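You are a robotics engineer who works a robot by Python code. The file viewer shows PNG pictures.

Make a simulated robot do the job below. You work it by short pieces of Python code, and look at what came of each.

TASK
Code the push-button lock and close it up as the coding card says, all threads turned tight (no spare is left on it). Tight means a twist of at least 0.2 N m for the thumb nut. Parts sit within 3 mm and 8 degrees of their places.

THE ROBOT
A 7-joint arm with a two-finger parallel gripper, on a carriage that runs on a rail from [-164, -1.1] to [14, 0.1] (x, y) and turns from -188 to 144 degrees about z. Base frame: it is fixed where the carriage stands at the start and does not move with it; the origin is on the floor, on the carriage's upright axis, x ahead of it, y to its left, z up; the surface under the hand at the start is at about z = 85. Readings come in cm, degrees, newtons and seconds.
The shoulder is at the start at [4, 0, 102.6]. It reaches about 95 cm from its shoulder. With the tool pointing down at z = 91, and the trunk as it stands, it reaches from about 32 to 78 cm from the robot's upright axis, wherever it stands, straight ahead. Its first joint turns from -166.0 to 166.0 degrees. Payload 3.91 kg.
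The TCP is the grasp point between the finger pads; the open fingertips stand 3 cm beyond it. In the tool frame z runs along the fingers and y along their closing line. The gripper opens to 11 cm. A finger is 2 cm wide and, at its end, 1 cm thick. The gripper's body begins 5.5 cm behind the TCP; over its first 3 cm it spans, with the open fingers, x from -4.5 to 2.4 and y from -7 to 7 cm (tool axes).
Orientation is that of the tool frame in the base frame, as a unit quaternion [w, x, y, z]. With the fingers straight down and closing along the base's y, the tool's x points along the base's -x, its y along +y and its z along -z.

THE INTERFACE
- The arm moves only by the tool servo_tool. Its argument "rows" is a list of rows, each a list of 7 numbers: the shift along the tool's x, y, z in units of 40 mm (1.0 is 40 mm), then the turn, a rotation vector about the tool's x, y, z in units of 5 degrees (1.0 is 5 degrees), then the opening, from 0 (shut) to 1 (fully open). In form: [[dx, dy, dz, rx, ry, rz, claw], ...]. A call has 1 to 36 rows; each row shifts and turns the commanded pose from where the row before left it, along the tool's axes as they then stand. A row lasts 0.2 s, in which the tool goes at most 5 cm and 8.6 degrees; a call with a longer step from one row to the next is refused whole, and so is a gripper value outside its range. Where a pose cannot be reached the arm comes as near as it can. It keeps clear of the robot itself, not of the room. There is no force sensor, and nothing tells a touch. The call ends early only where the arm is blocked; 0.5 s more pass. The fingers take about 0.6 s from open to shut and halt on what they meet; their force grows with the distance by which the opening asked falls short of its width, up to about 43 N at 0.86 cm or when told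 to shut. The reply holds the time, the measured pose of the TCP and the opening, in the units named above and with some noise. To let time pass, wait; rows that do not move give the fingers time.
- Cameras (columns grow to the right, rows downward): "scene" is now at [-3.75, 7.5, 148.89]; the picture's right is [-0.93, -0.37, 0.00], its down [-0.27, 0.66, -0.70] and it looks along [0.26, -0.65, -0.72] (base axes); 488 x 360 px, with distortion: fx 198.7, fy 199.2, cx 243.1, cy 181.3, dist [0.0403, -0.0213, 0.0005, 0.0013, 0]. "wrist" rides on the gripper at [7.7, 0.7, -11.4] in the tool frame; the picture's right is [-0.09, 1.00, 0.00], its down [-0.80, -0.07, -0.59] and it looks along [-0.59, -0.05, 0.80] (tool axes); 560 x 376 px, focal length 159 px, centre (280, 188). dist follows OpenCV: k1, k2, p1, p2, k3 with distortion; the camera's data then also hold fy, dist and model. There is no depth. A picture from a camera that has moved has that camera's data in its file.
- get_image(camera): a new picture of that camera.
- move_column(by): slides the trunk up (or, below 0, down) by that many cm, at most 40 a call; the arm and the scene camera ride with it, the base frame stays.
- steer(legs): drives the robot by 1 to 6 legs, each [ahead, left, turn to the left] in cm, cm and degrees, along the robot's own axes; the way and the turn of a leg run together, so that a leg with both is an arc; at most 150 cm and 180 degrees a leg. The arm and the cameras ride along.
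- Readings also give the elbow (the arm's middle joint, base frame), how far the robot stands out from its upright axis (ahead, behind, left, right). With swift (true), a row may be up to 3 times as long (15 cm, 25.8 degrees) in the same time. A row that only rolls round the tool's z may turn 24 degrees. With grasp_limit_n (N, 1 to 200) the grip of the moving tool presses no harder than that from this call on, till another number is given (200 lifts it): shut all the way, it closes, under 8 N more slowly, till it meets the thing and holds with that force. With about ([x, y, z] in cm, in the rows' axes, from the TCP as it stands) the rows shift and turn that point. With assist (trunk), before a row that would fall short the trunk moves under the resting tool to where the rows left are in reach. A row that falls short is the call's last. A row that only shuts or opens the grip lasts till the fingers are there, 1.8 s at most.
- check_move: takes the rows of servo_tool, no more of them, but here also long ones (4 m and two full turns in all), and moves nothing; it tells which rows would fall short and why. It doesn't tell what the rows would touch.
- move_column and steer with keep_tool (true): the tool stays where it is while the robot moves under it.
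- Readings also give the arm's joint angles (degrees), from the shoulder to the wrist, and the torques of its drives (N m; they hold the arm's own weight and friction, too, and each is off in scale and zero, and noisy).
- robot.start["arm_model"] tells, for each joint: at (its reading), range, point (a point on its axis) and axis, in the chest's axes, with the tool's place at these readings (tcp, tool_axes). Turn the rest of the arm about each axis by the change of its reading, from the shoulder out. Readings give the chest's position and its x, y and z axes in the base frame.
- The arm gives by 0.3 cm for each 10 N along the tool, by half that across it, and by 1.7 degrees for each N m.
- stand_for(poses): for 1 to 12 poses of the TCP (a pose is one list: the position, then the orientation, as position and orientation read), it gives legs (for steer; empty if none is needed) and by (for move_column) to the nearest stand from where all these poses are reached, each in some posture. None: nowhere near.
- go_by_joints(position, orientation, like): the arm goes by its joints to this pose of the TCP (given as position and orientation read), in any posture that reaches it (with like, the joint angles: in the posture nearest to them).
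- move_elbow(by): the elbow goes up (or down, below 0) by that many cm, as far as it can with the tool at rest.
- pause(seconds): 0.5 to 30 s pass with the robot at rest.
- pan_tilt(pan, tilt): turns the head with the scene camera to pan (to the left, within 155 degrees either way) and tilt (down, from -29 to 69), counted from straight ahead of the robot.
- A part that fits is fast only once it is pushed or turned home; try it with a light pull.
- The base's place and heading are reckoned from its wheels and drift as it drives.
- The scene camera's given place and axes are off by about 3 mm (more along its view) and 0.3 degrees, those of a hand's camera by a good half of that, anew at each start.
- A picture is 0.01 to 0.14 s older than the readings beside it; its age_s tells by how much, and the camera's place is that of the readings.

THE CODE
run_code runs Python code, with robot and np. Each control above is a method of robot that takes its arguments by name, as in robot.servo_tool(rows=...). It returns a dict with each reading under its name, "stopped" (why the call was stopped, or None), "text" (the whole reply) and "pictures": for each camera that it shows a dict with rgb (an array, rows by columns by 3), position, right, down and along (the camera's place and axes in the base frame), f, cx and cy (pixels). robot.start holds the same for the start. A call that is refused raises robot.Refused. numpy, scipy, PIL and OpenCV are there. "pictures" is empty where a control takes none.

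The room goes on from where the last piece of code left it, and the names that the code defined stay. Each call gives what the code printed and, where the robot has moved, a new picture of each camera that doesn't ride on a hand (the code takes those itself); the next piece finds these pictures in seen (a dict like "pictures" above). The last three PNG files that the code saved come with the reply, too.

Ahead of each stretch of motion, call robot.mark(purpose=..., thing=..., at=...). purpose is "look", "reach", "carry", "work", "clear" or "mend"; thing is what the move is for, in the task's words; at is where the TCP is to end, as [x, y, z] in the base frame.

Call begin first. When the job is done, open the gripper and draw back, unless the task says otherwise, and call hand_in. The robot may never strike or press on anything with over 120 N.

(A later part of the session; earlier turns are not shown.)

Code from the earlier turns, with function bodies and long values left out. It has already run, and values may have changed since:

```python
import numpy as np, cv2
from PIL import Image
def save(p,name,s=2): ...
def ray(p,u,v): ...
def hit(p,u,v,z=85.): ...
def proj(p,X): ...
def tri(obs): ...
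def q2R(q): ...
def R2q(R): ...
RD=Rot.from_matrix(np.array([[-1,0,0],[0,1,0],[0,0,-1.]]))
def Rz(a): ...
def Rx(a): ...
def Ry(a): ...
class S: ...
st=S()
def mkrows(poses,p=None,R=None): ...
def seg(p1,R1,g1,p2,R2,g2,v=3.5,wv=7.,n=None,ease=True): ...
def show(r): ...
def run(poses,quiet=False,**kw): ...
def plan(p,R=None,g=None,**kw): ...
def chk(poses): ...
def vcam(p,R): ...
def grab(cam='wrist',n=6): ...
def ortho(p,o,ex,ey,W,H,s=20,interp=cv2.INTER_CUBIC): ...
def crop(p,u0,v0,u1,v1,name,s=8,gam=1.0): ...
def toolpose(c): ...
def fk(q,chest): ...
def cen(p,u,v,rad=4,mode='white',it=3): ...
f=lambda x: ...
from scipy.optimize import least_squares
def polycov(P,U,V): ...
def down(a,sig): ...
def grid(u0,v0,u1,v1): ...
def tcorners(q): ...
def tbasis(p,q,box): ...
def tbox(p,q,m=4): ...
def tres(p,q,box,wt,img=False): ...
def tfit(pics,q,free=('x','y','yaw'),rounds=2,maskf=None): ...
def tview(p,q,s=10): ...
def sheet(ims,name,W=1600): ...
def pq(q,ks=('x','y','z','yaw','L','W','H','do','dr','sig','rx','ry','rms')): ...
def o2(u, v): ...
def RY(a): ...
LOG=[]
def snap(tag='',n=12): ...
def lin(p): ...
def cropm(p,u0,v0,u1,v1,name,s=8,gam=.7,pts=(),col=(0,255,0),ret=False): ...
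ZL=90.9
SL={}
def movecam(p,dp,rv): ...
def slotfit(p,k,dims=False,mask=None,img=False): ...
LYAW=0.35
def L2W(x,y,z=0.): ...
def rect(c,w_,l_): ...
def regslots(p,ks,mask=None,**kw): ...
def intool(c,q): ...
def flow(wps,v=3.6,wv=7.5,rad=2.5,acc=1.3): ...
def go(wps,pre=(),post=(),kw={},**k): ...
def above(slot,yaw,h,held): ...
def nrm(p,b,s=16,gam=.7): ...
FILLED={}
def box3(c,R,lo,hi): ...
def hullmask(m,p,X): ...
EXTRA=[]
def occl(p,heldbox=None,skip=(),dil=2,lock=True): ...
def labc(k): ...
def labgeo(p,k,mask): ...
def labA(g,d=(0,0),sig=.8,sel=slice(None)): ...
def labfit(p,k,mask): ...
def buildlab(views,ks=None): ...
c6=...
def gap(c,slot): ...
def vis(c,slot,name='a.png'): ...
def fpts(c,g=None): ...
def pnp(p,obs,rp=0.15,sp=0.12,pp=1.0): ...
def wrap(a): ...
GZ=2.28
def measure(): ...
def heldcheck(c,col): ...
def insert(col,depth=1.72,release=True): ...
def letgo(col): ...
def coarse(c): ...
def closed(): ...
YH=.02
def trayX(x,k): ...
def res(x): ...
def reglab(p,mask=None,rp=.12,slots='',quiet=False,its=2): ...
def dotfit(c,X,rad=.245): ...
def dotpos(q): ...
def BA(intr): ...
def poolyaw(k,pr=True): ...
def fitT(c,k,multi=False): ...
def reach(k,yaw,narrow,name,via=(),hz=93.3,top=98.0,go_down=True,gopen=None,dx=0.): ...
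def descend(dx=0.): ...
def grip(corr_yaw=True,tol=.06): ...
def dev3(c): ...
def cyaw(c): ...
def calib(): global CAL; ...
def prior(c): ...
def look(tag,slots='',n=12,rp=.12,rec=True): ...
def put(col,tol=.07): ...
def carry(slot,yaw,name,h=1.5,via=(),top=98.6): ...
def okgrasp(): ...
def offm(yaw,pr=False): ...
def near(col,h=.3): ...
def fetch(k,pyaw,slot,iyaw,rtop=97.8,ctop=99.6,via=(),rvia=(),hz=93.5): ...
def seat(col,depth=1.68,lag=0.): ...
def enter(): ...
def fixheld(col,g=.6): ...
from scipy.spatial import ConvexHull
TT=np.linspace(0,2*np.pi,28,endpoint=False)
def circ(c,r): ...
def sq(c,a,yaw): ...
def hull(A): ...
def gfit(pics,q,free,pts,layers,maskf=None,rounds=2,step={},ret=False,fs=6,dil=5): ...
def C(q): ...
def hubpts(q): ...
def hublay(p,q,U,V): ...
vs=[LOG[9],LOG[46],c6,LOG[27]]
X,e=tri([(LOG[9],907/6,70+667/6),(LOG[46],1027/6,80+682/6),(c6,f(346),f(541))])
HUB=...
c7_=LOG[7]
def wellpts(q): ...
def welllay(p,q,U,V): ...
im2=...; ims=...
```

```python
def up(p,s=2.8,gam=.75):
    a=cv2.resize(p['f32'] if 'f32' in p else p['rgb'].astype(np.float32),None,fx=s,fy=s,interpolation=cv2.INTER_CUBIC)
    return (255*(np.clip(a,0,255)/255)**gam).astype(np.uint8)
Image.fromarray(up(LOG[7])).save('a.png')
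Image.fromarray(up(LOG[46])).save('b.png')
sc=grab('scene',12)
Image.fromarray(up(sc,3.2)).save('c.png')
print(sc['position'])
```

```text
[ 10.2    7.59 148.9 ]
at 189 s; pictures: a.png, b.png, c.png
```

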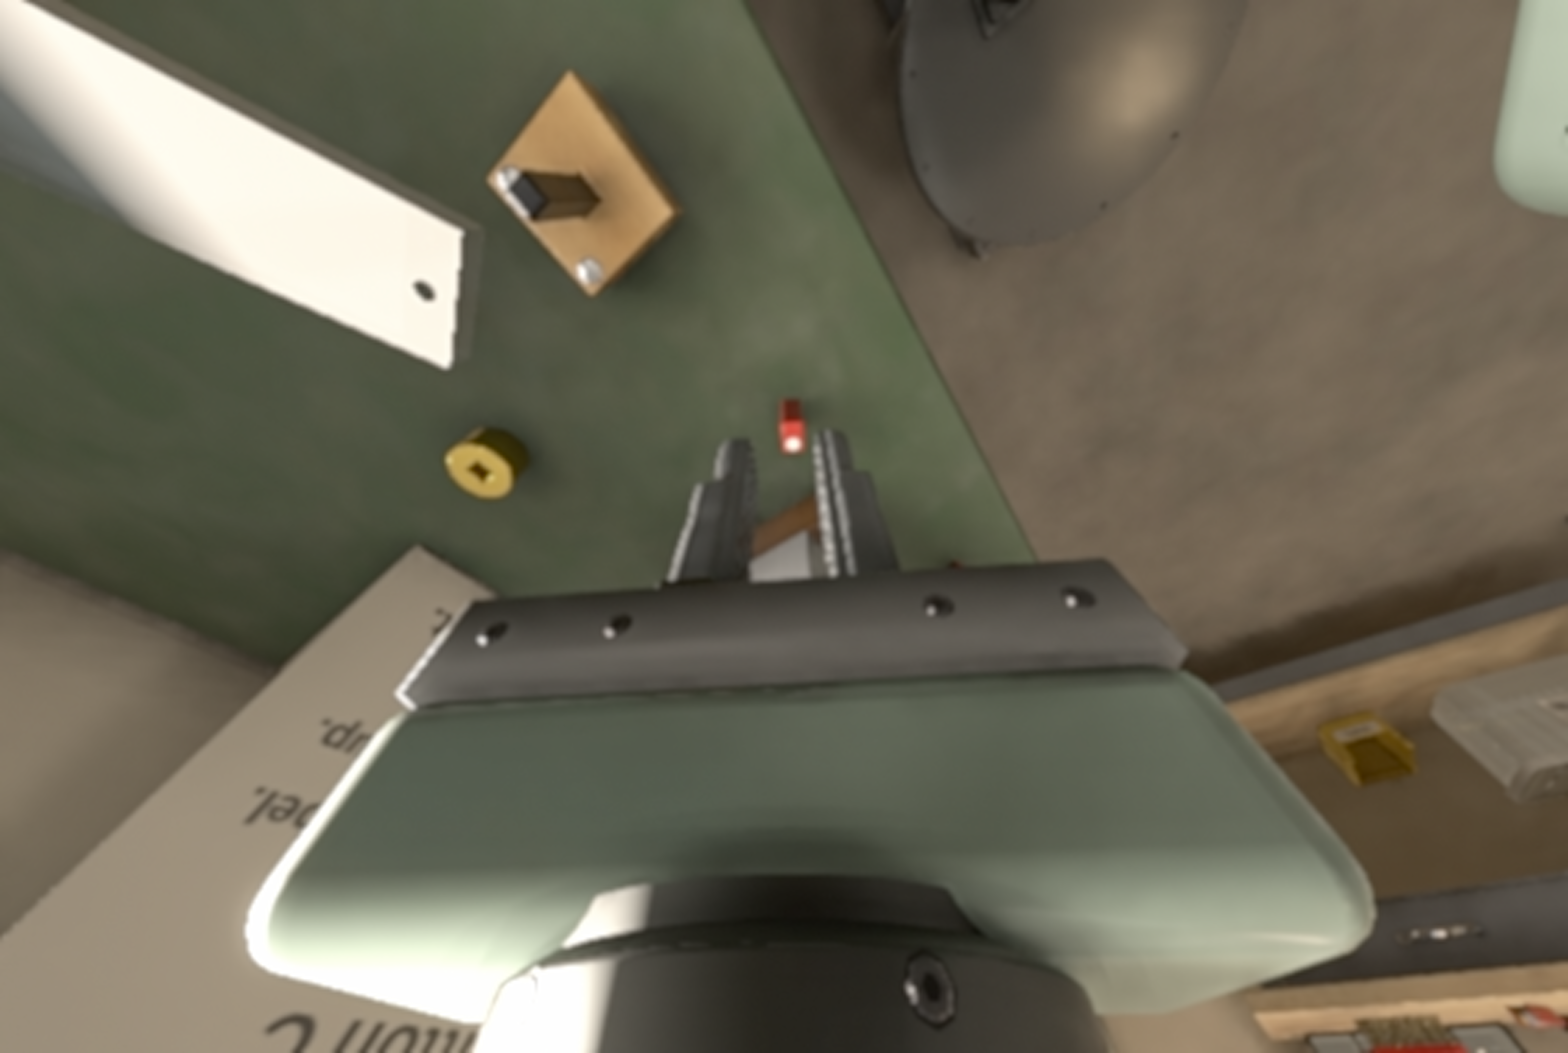

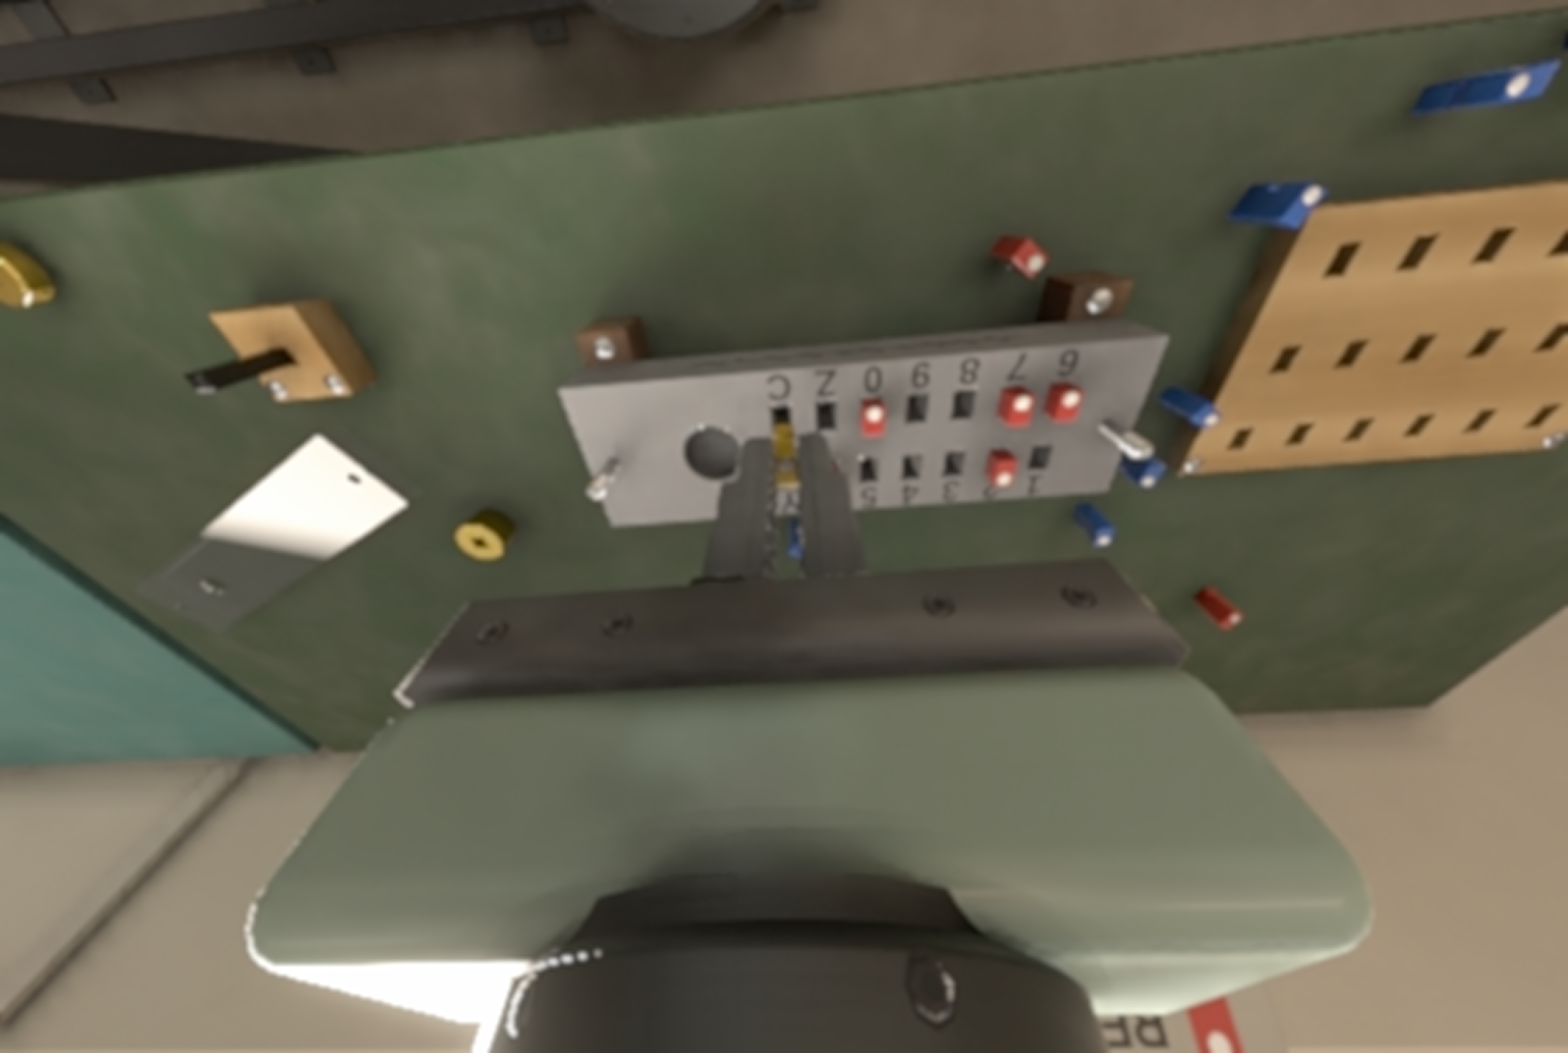

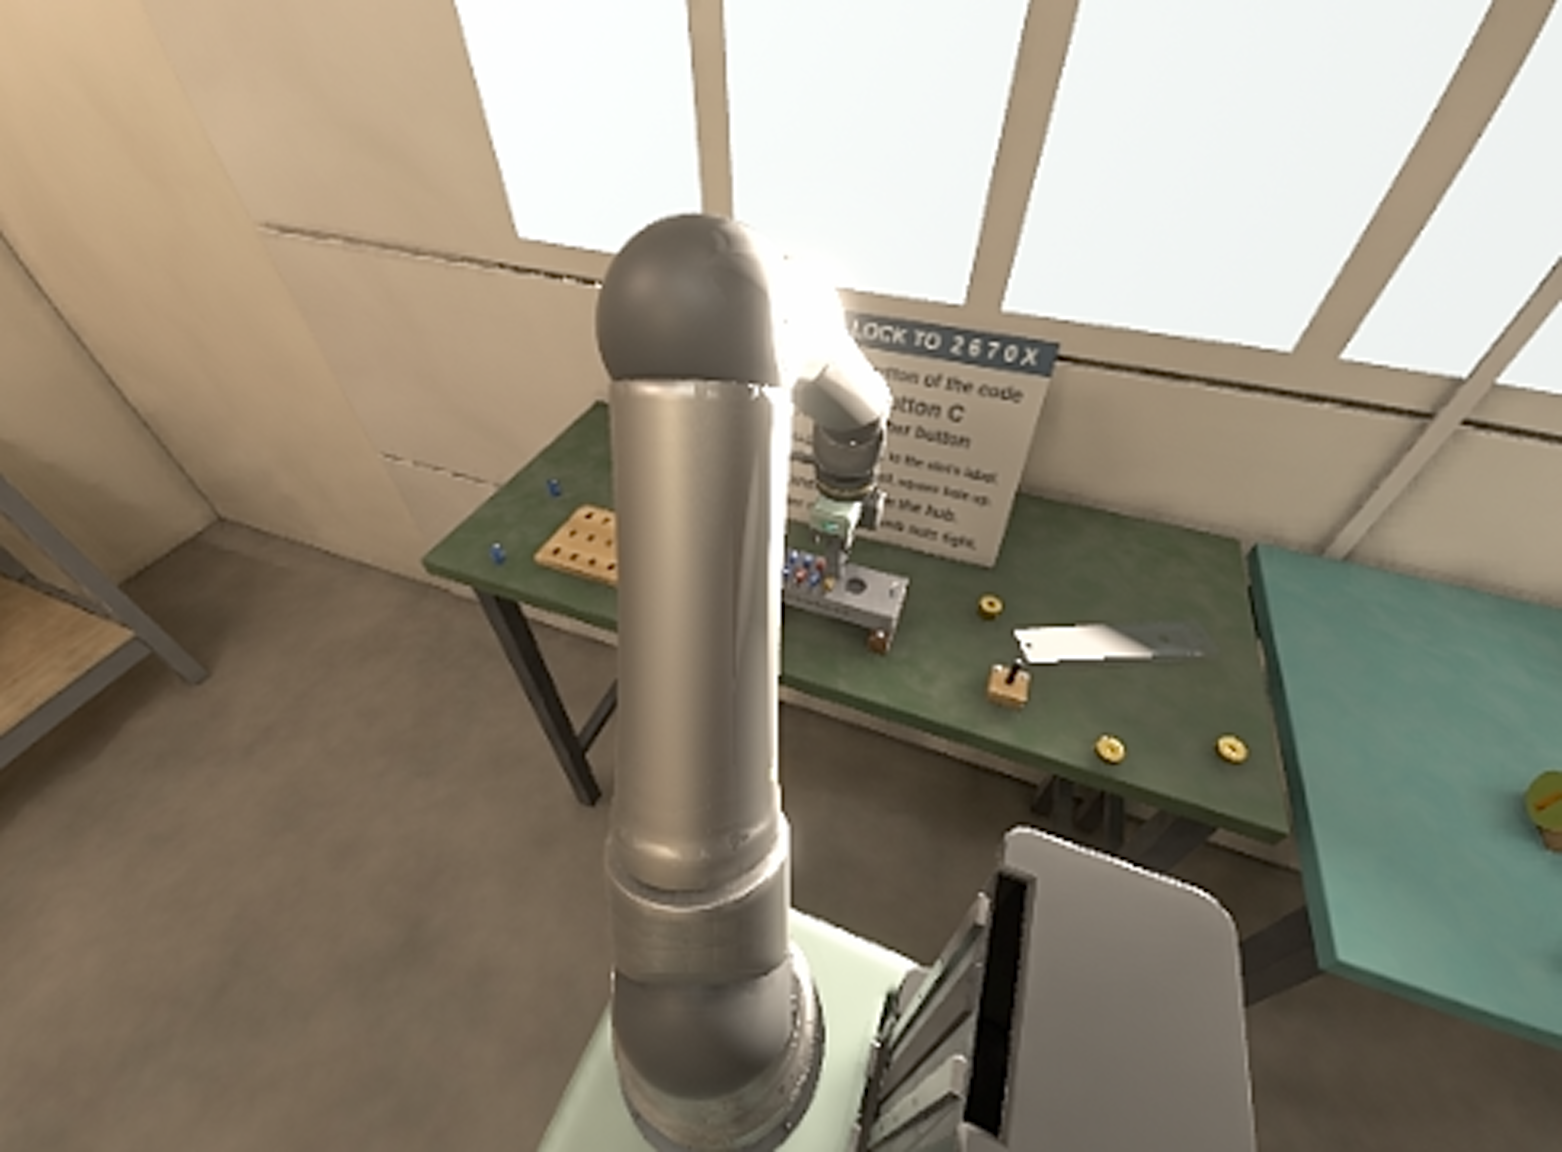

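```python
W=np.array([20.90,-47.14,ZL])
ims=[]
for i in (9,12,16,22,46,52,109,104,99):
    p=LOG[i]; u,v=proj(p,W)[0]; r=int(1.37*159/np.linalg.norm(W-p['position'])*1.9)+3
    a=cropm(p,int(u)-r,int(v)-r,int(u)+r,int(v)+r,'',10,.8,pts=np.r_[circ(W,1.365)[::2]],ret=True); ims.append(a)
sheet(ims,'a.png')
ims=[]
for i in (9,12,16,22,46,52,109,104,99):
    p=LOG[i]; u,v=proj(p,W)[0]; r=int(1.37*159/np.linalg.norm(W-p['position'])*1.9)+3
    a=cropm(p,int(u)-r,int(v)-r,int(u)+r,int(v)+r,'',10,.8,pts=np.r_[circ(W-[0,0,1.],1.365)[::2]],ret=True); ims.append(a)
sheet(ims,'b.png')
```

```text
at 189 s; pictures: none, as the robot has not moved
```

```python
import os,time
print(os.getcwd(), [(f,round(time.time()-os.path.getmtime(f))) for f in os.listdir('.') if f.endswith('.png')][:40])
print(len(ims),[a.shape for a in ims])
sheet(ims,'w2.png')
```

```text
/workdir/runs/start0 [('s0.png', 2943), ('w2.png', 2769), ('a.png', 9), ('c2.png', 2845), ('c.png', 26), ('c1.png', 2847), ('c3.png', 2845), ('w0.png', 2945), ('w1.png', 2863), ('b.png', 8)]
9 [(460, 460, 3), (540, 540, 3), (440, 440, 3), (480, 480, 3), (460, 460, 3), (520, 520, 3), (620, 620, 3), (520, 520, 3), (620, 620, 3)]
at 189 s; pictures: none, as the robot has not moved
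```

View /workdir/runs/start0/a.png

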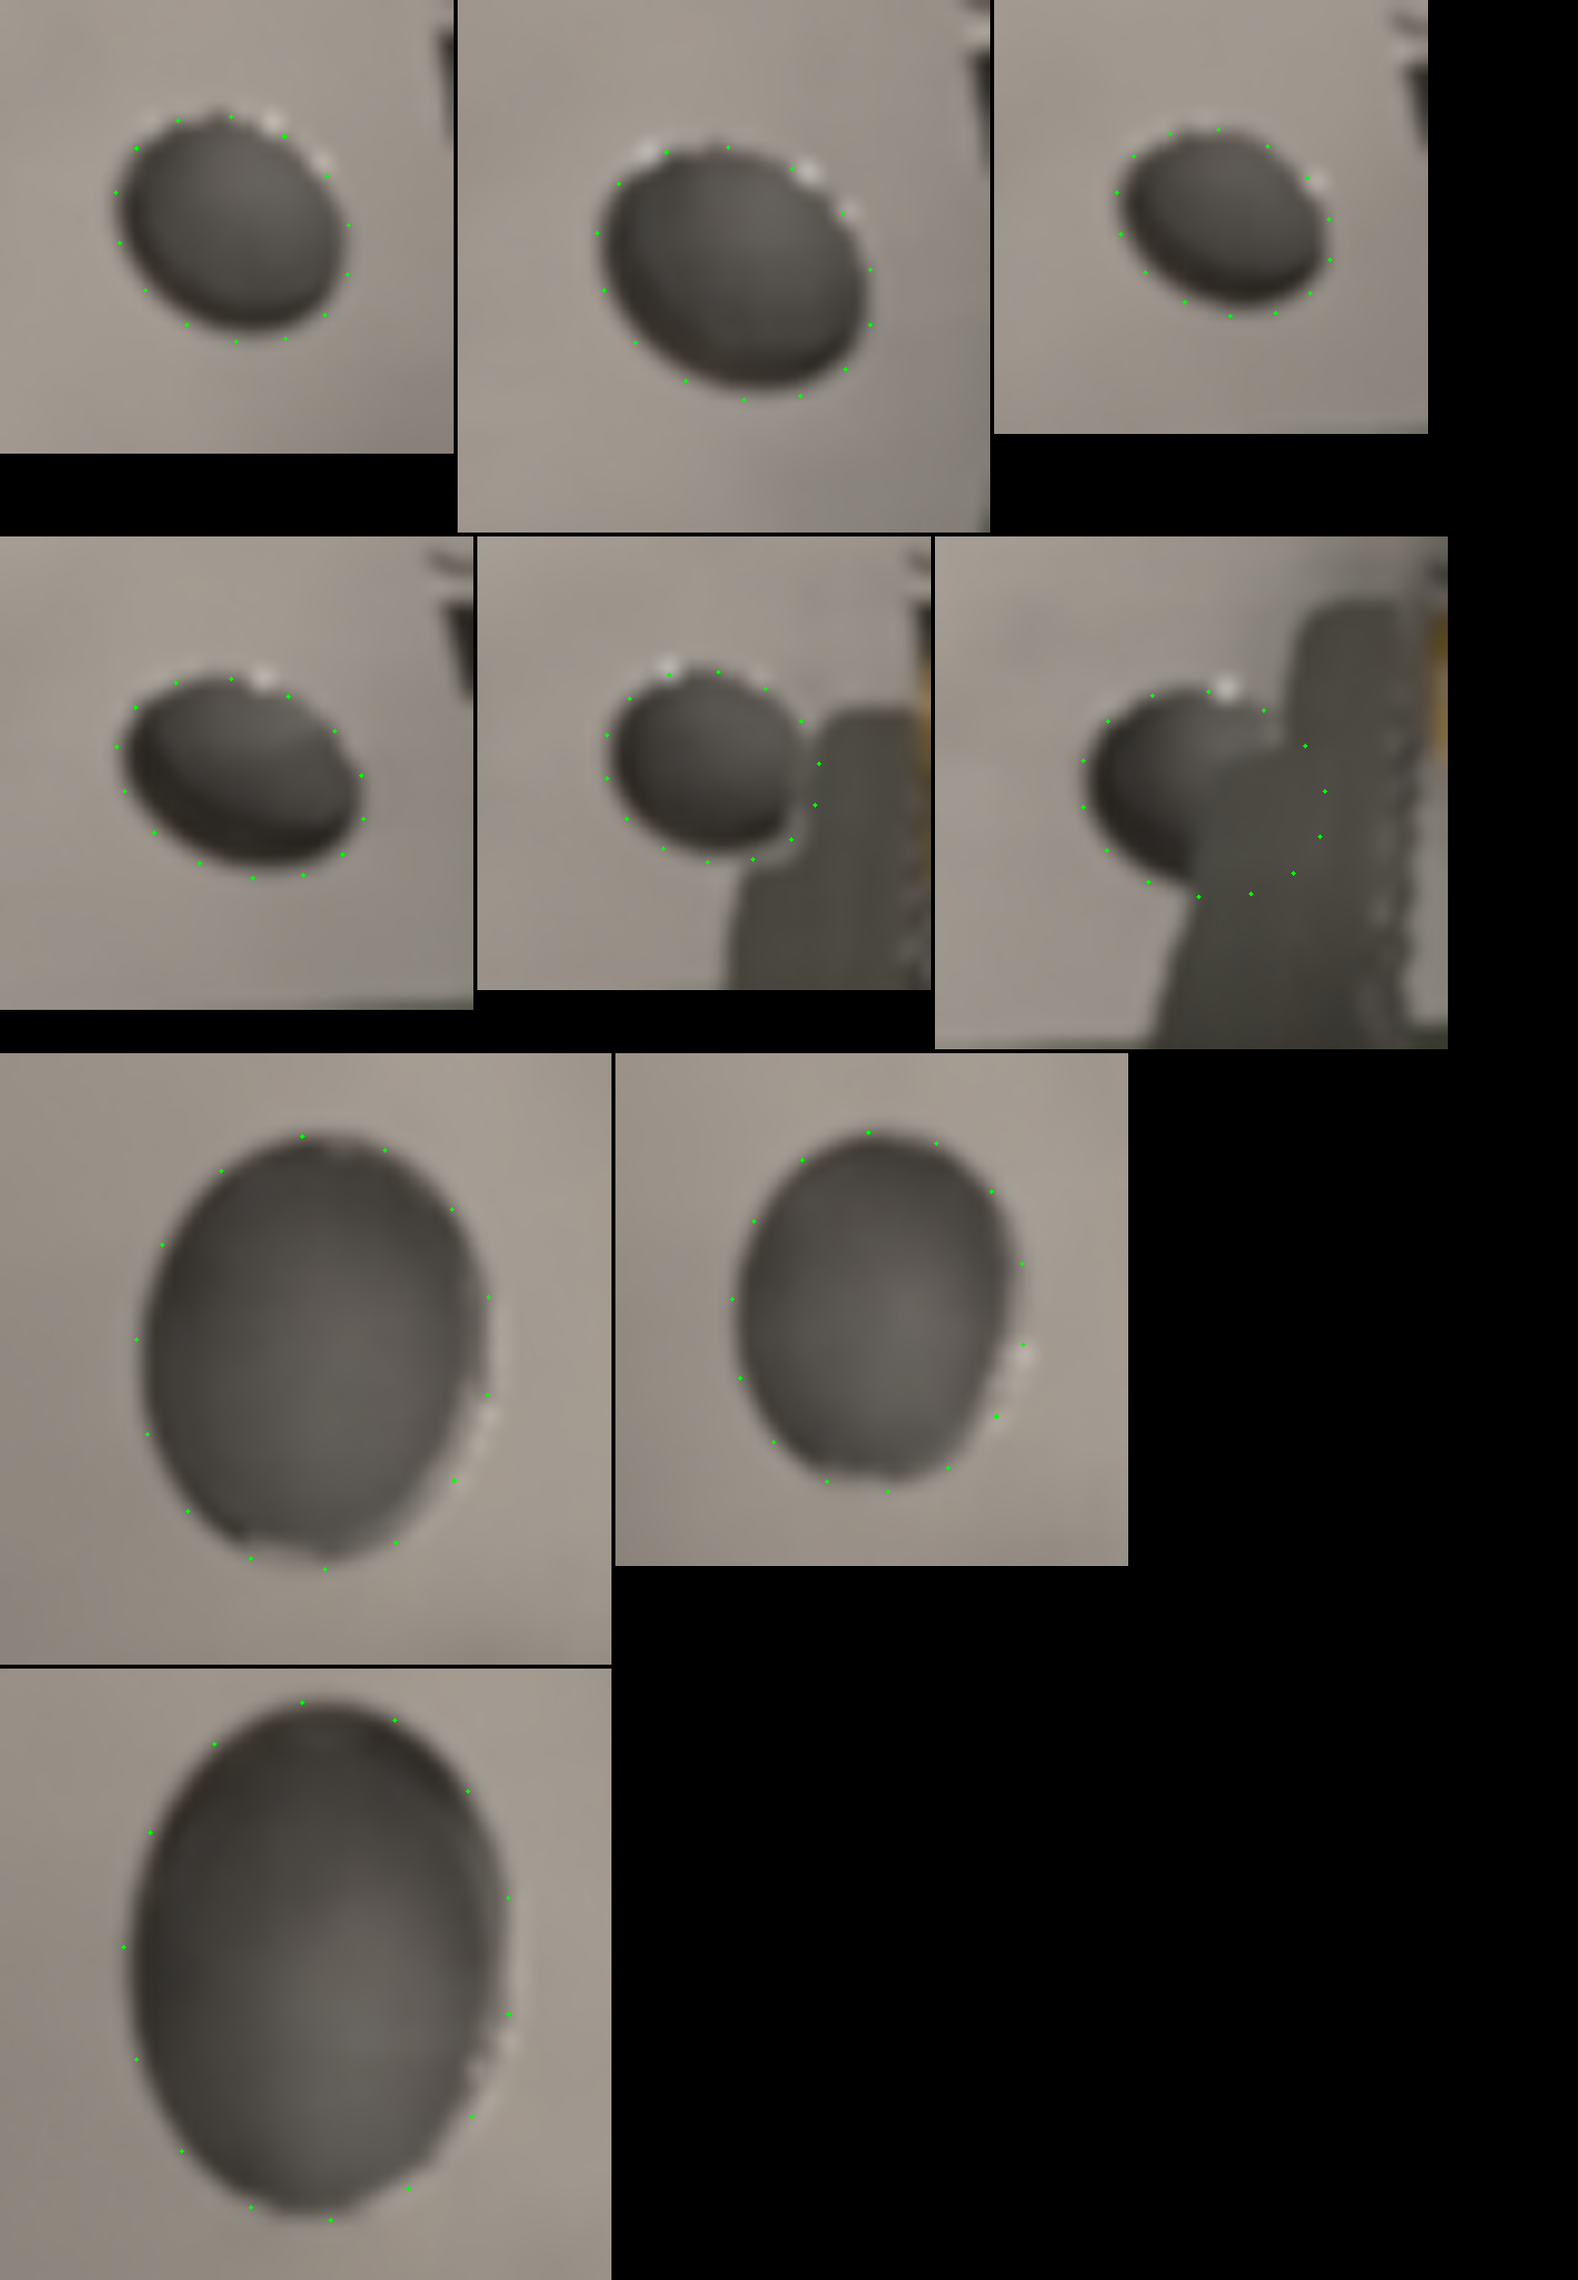

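View /workdir/runs/start0/b.png

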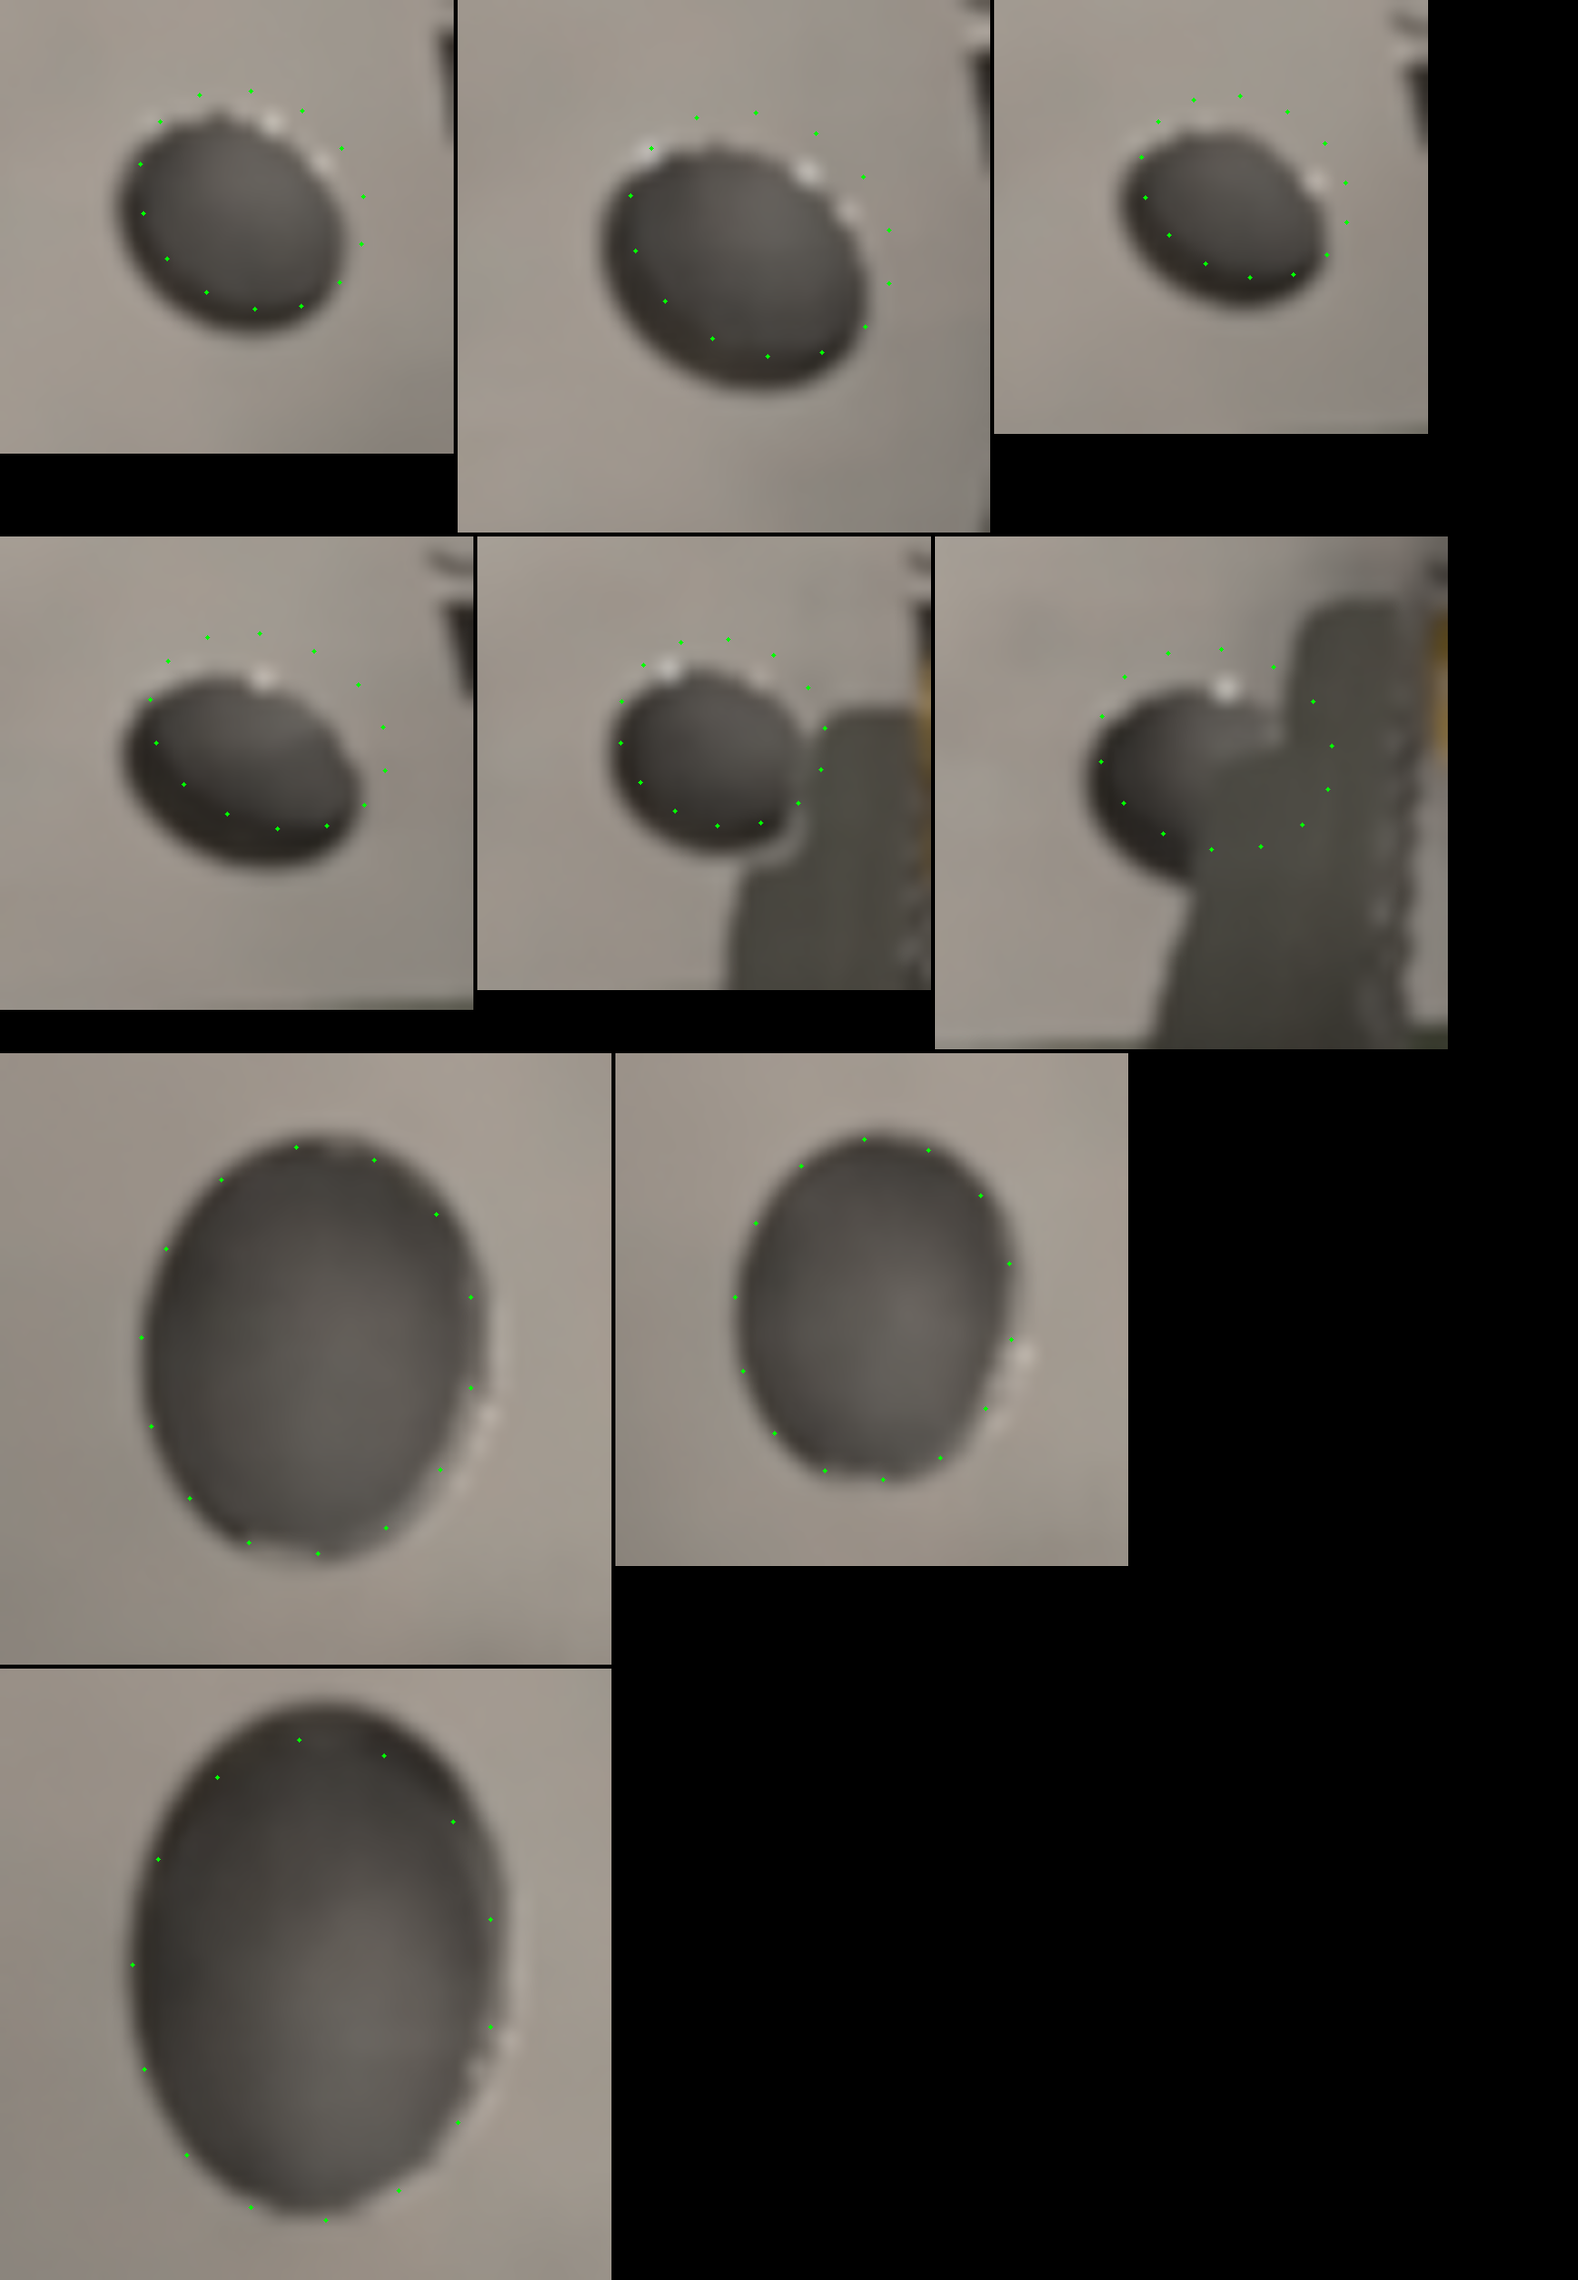

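```python
yaw=-180+LYAW
o=offm(yaw,True); print(o)
P=np.array([4.25,-54.0,92.6])-RY(yaw).apply([.15,.03,0])-o
robot.mark(purpose='reach',thing='brass hub',at=[4.25,-54.0,89.2])
go([(*st.p[:2],95.6,st.yaw,st.g),(*st.p[:2],98.6,st.yaw,.17),(11,-52.3,98.4,yaw,.3),(*P[:2],95.5,yaw,.345),(*P,yaw,.345)])
c=look('hoverHub',n=20,rec=False)
Image.fromarray(up(c)).save('a.png')
q,ims=gfit([c],dict(HUB,z=87.,H=2.),('x','y','r','a','yaw'),hubpts,hublay,maskf=lambda p:occl(p,lock=False),ret=True)
sheet(ims,'b.png')
pt,Rt=toolpose(c); print(Rt.inv().apply(C(q)-pt))
```

```text
c,m [-0.175  0.212 -0.197 -0.063]
[-0.372  0.274  0.265]
pos [4.35, -54.44, 92.39] rpy [-179.7   -0.1    0.3] w 3.78 stop None t 191.4
 q [89.9, 36.8, -19.9, 91.4, 14.5, 54.6, 65.0] tau [-0.04, -18.84, -2.86, -9.06, -0.09, 0.11, -0.01]
 err [-0.12 -0.2   0.05] [ 0.34 -0.11 -0.01]
[131]hoverHub cam-cmd [ 0.   -0.08  0.1 ] [ 0.14 -0.14  0.  ] fk-cmd [ 0.08 -0.11  0.  ]
too few |tray0
  prior off [-0.413  0.174  0.036]
  fit {'x': 4.34, 'y': -53.95, 'z': 87.0, 'r': 1.3, 'H': 2.0, 'a': 0.87, 'yaw': -3.49, 'rms': 6.8}
[ 0.264 -0.102  5.373]
at 191 s; pictures: scene, a.png, b.png
```

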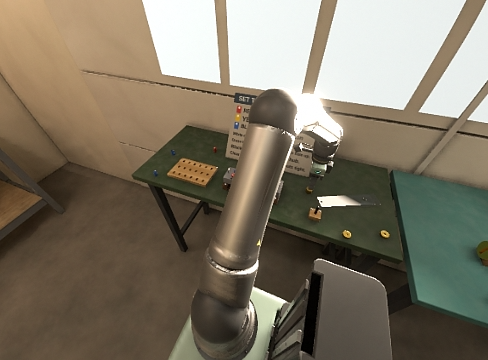

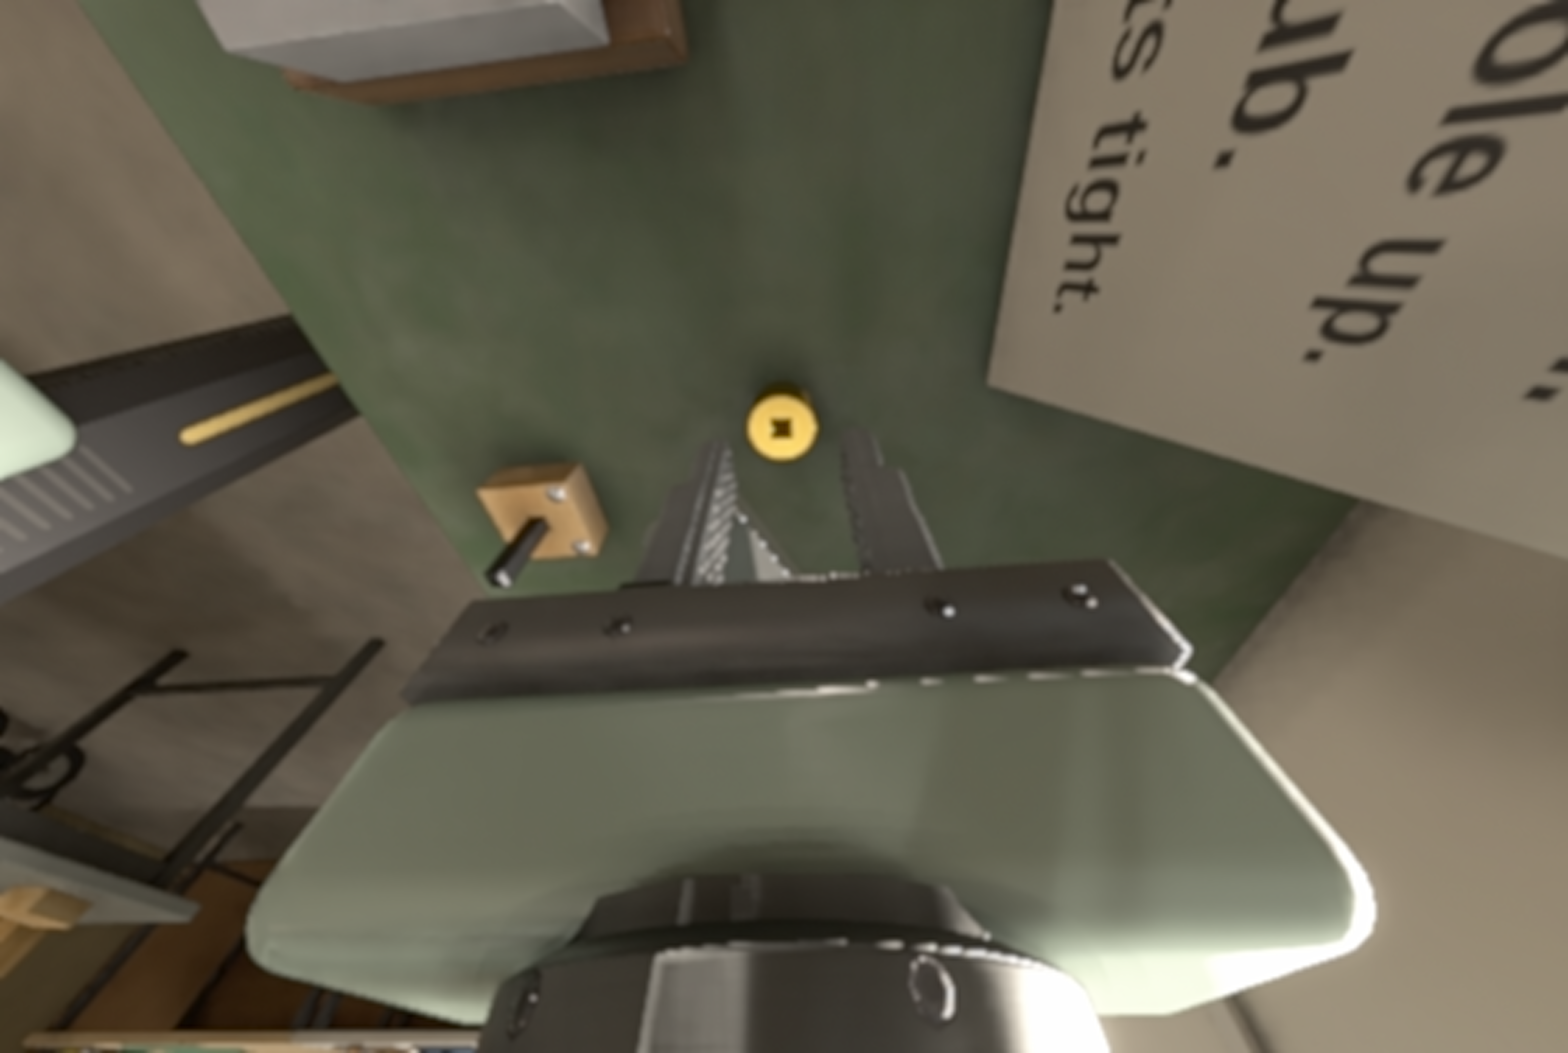

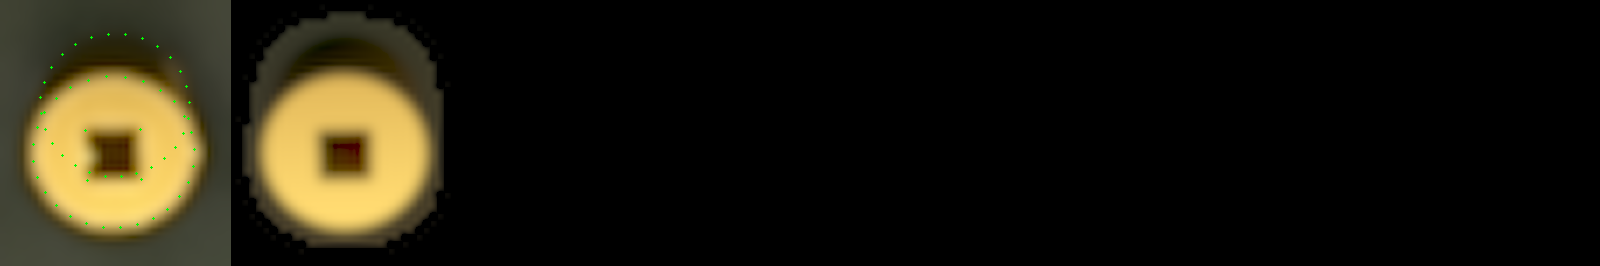

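```python
HUB.update(q); cH0=c
d=Rt.inv().apply(C(q)-pt); P=st.p+st.R.apply(d-[.15,.03,2.22]); P[2]=max(P[2],89.0); print(P,GZ,YH)
go([(*P[:2],st.p[2]-1.0,st.yaw,st.g),(*P,st.yaw,st.g)],v=2,acc=.8)
c=look('graspHub',n=20,rec=False); cH1=c
q,ims=gfit([c],HUB,('x','y','r','a','yaw'),hubpts,hublay,maskf=lambda p:occl(p,lock=False,dil=1),ret=True)
pt,Rt=toolpose(c); print(Rt.inv().apply(C(q)-pt))
q2=gfit([c,cH0],HUB,('x','y','z','r','a','yaw'),hubpts,hublay,maskf=lambda p:occl(p,lock=False,dil=1))
q3=gfit([c,cH0,LOG[7],LOG[46],LOG[9]],HUB,('x','y','z','r','a','yaw','H'),hubpts,hublay,maskf=lambda p:occl(p,lock=False,dil=1))
sheet(ims+[cropm(c,220,125,345,215,'',9,.6,ret=True)],'b.png')
```

```text
[  4.586 -54.112  89.183] 2.28 0.02
pos [4.62, -54.24, 89.44] rpy [-179.7   -0.1    0.3] w 3.78 stop None t 192.5
 q [89.9, 39.0, -19.4, 93.0, 15.6, 51.0, 64.3] tau [-0.48, -19.24, -2.66, -8.25, -0.07, 0.07, -0.05]
 err [ 0.03 -0.13  0.26] [ 0.34 -0.11 -0.01]
[132]graspHub cam-cmd [ 0.22 -0.06  0.36] [ 0.31 -0.12 -0.05] fk-cmd [ 0.27 -0.07  0.16]
too few |tray0
  prior off [-0.256  0.22   0.197]
  fit {'x': 4.4, 'y': -53.95, 'z': 87.0, 'r': 1.3, 'H': 2.0, 'a': 0.88, 'yaw': -1.97, 'rms': 9.3}
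[0.063 0.073 2.38 ]
  fit {'x': 4.08, 'y': -53.92, 'z': 86.43, 'r': 1.35, 'H': 2.0, 'a': 0.91, 'yaw': -2.28, 'rms': 8.36}
  fit {'x': 4.37, 'y': -53.95, 'z': 87.0, 'r': 1.3, 'H': 1.92, 'a': 0.87, 'yaw': -1.72, 'rms': 9.21}
at 193 s; pictures: scene, b.png
```

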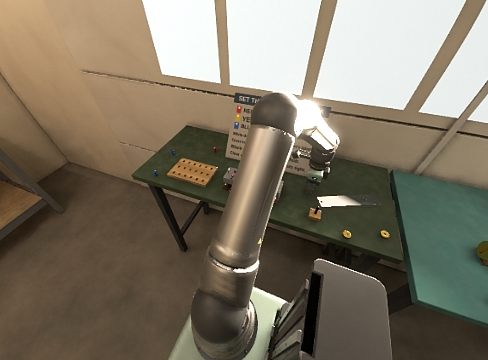

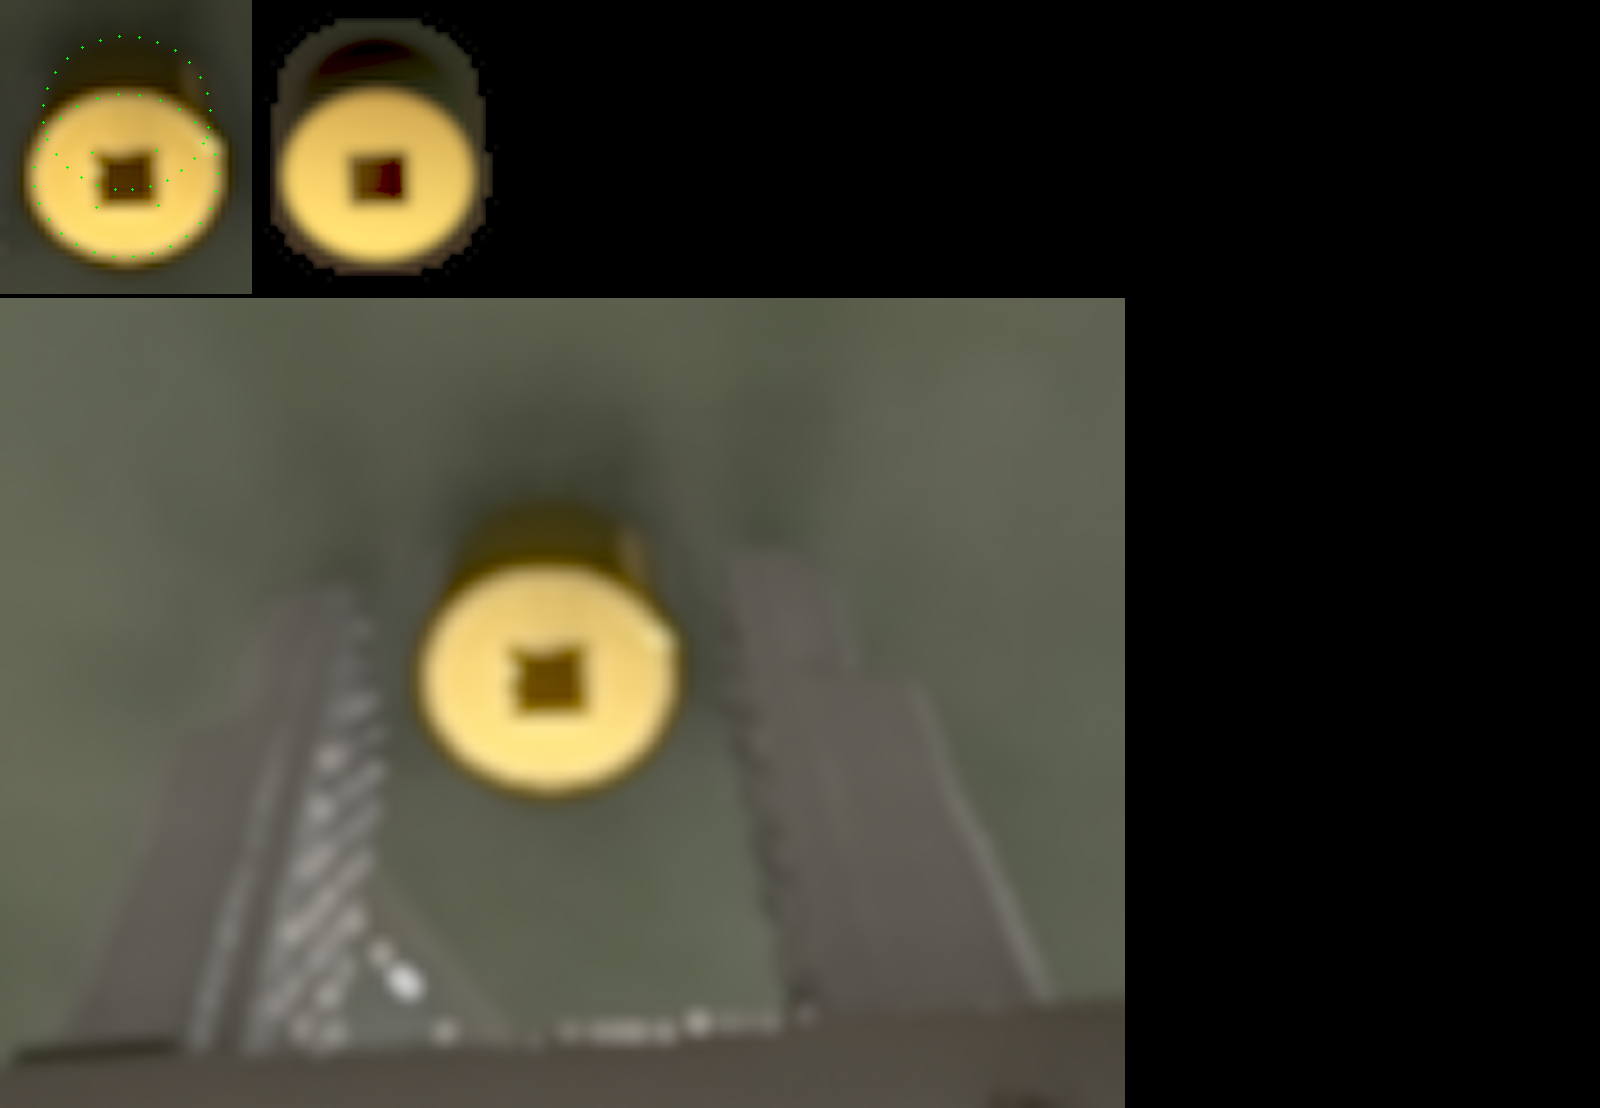

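```python
HUB.update(q3); HUB.update(x=q['x'],y=q['y'])
run([(st.p,st.R,0.)],grasp_limit_n=25)
c=look('closedHub',n=20,rec=False); cH2=c
def heldfit(c,q,free=('x','y'),pts=None,lay=None,**k):
    q,ims=gfit([c],q,free,pts or hubpts,lay or hublay,ret=True,**k); pt,Rt=toolpose(c); d=Rt.inv().apply(C(q)-pt); print('  in tool',d.round(3)); return q,d,ims
q,d,ims=heldfit(c,HUB,('x','y','yaw'),maskf=lambda p:occl(p,lock=False,dil=0))
sheet(ims+[cropm(c,220,125,345,215,'',9,.6,ret=True)],'b.png')
print(st.last['gripper_width'])
```

```text
pos [4.61, -54.12, 89.47] rpy [-179.7   -0.1    0.3] w 2.41 stop None t 193.8
 q [90.0, 39.0, -19.4, 92.9, 15.6, 51.0, 64.2] tau [-0.93, -19.78, -3.02, -8.2, -0.18, 0.17, -0.03]
 err [ 0.02 -0.01  0.29] [ 0.34 -0.11 -0.01]
[133]closedHub cam-cmd [ 0.06 -0.    0.18] [ 0.22 -0.16 -0.  ] fk-cmd [ 0.17 -0.12  0.21]
too few |tray0
  prior off [-0.307  0.252  0.234]
  fit {'x': 4.29, 'y': -53.92, 'z': 87.0, 'r': 1.3, 'H': 1.92, 'a': 0.87, 'yaw': -3.54, 'rms': 9.31}
  in tool [0.003 0.069 2.415]
2.41
at 194 s; pictures: scene, b.png
```

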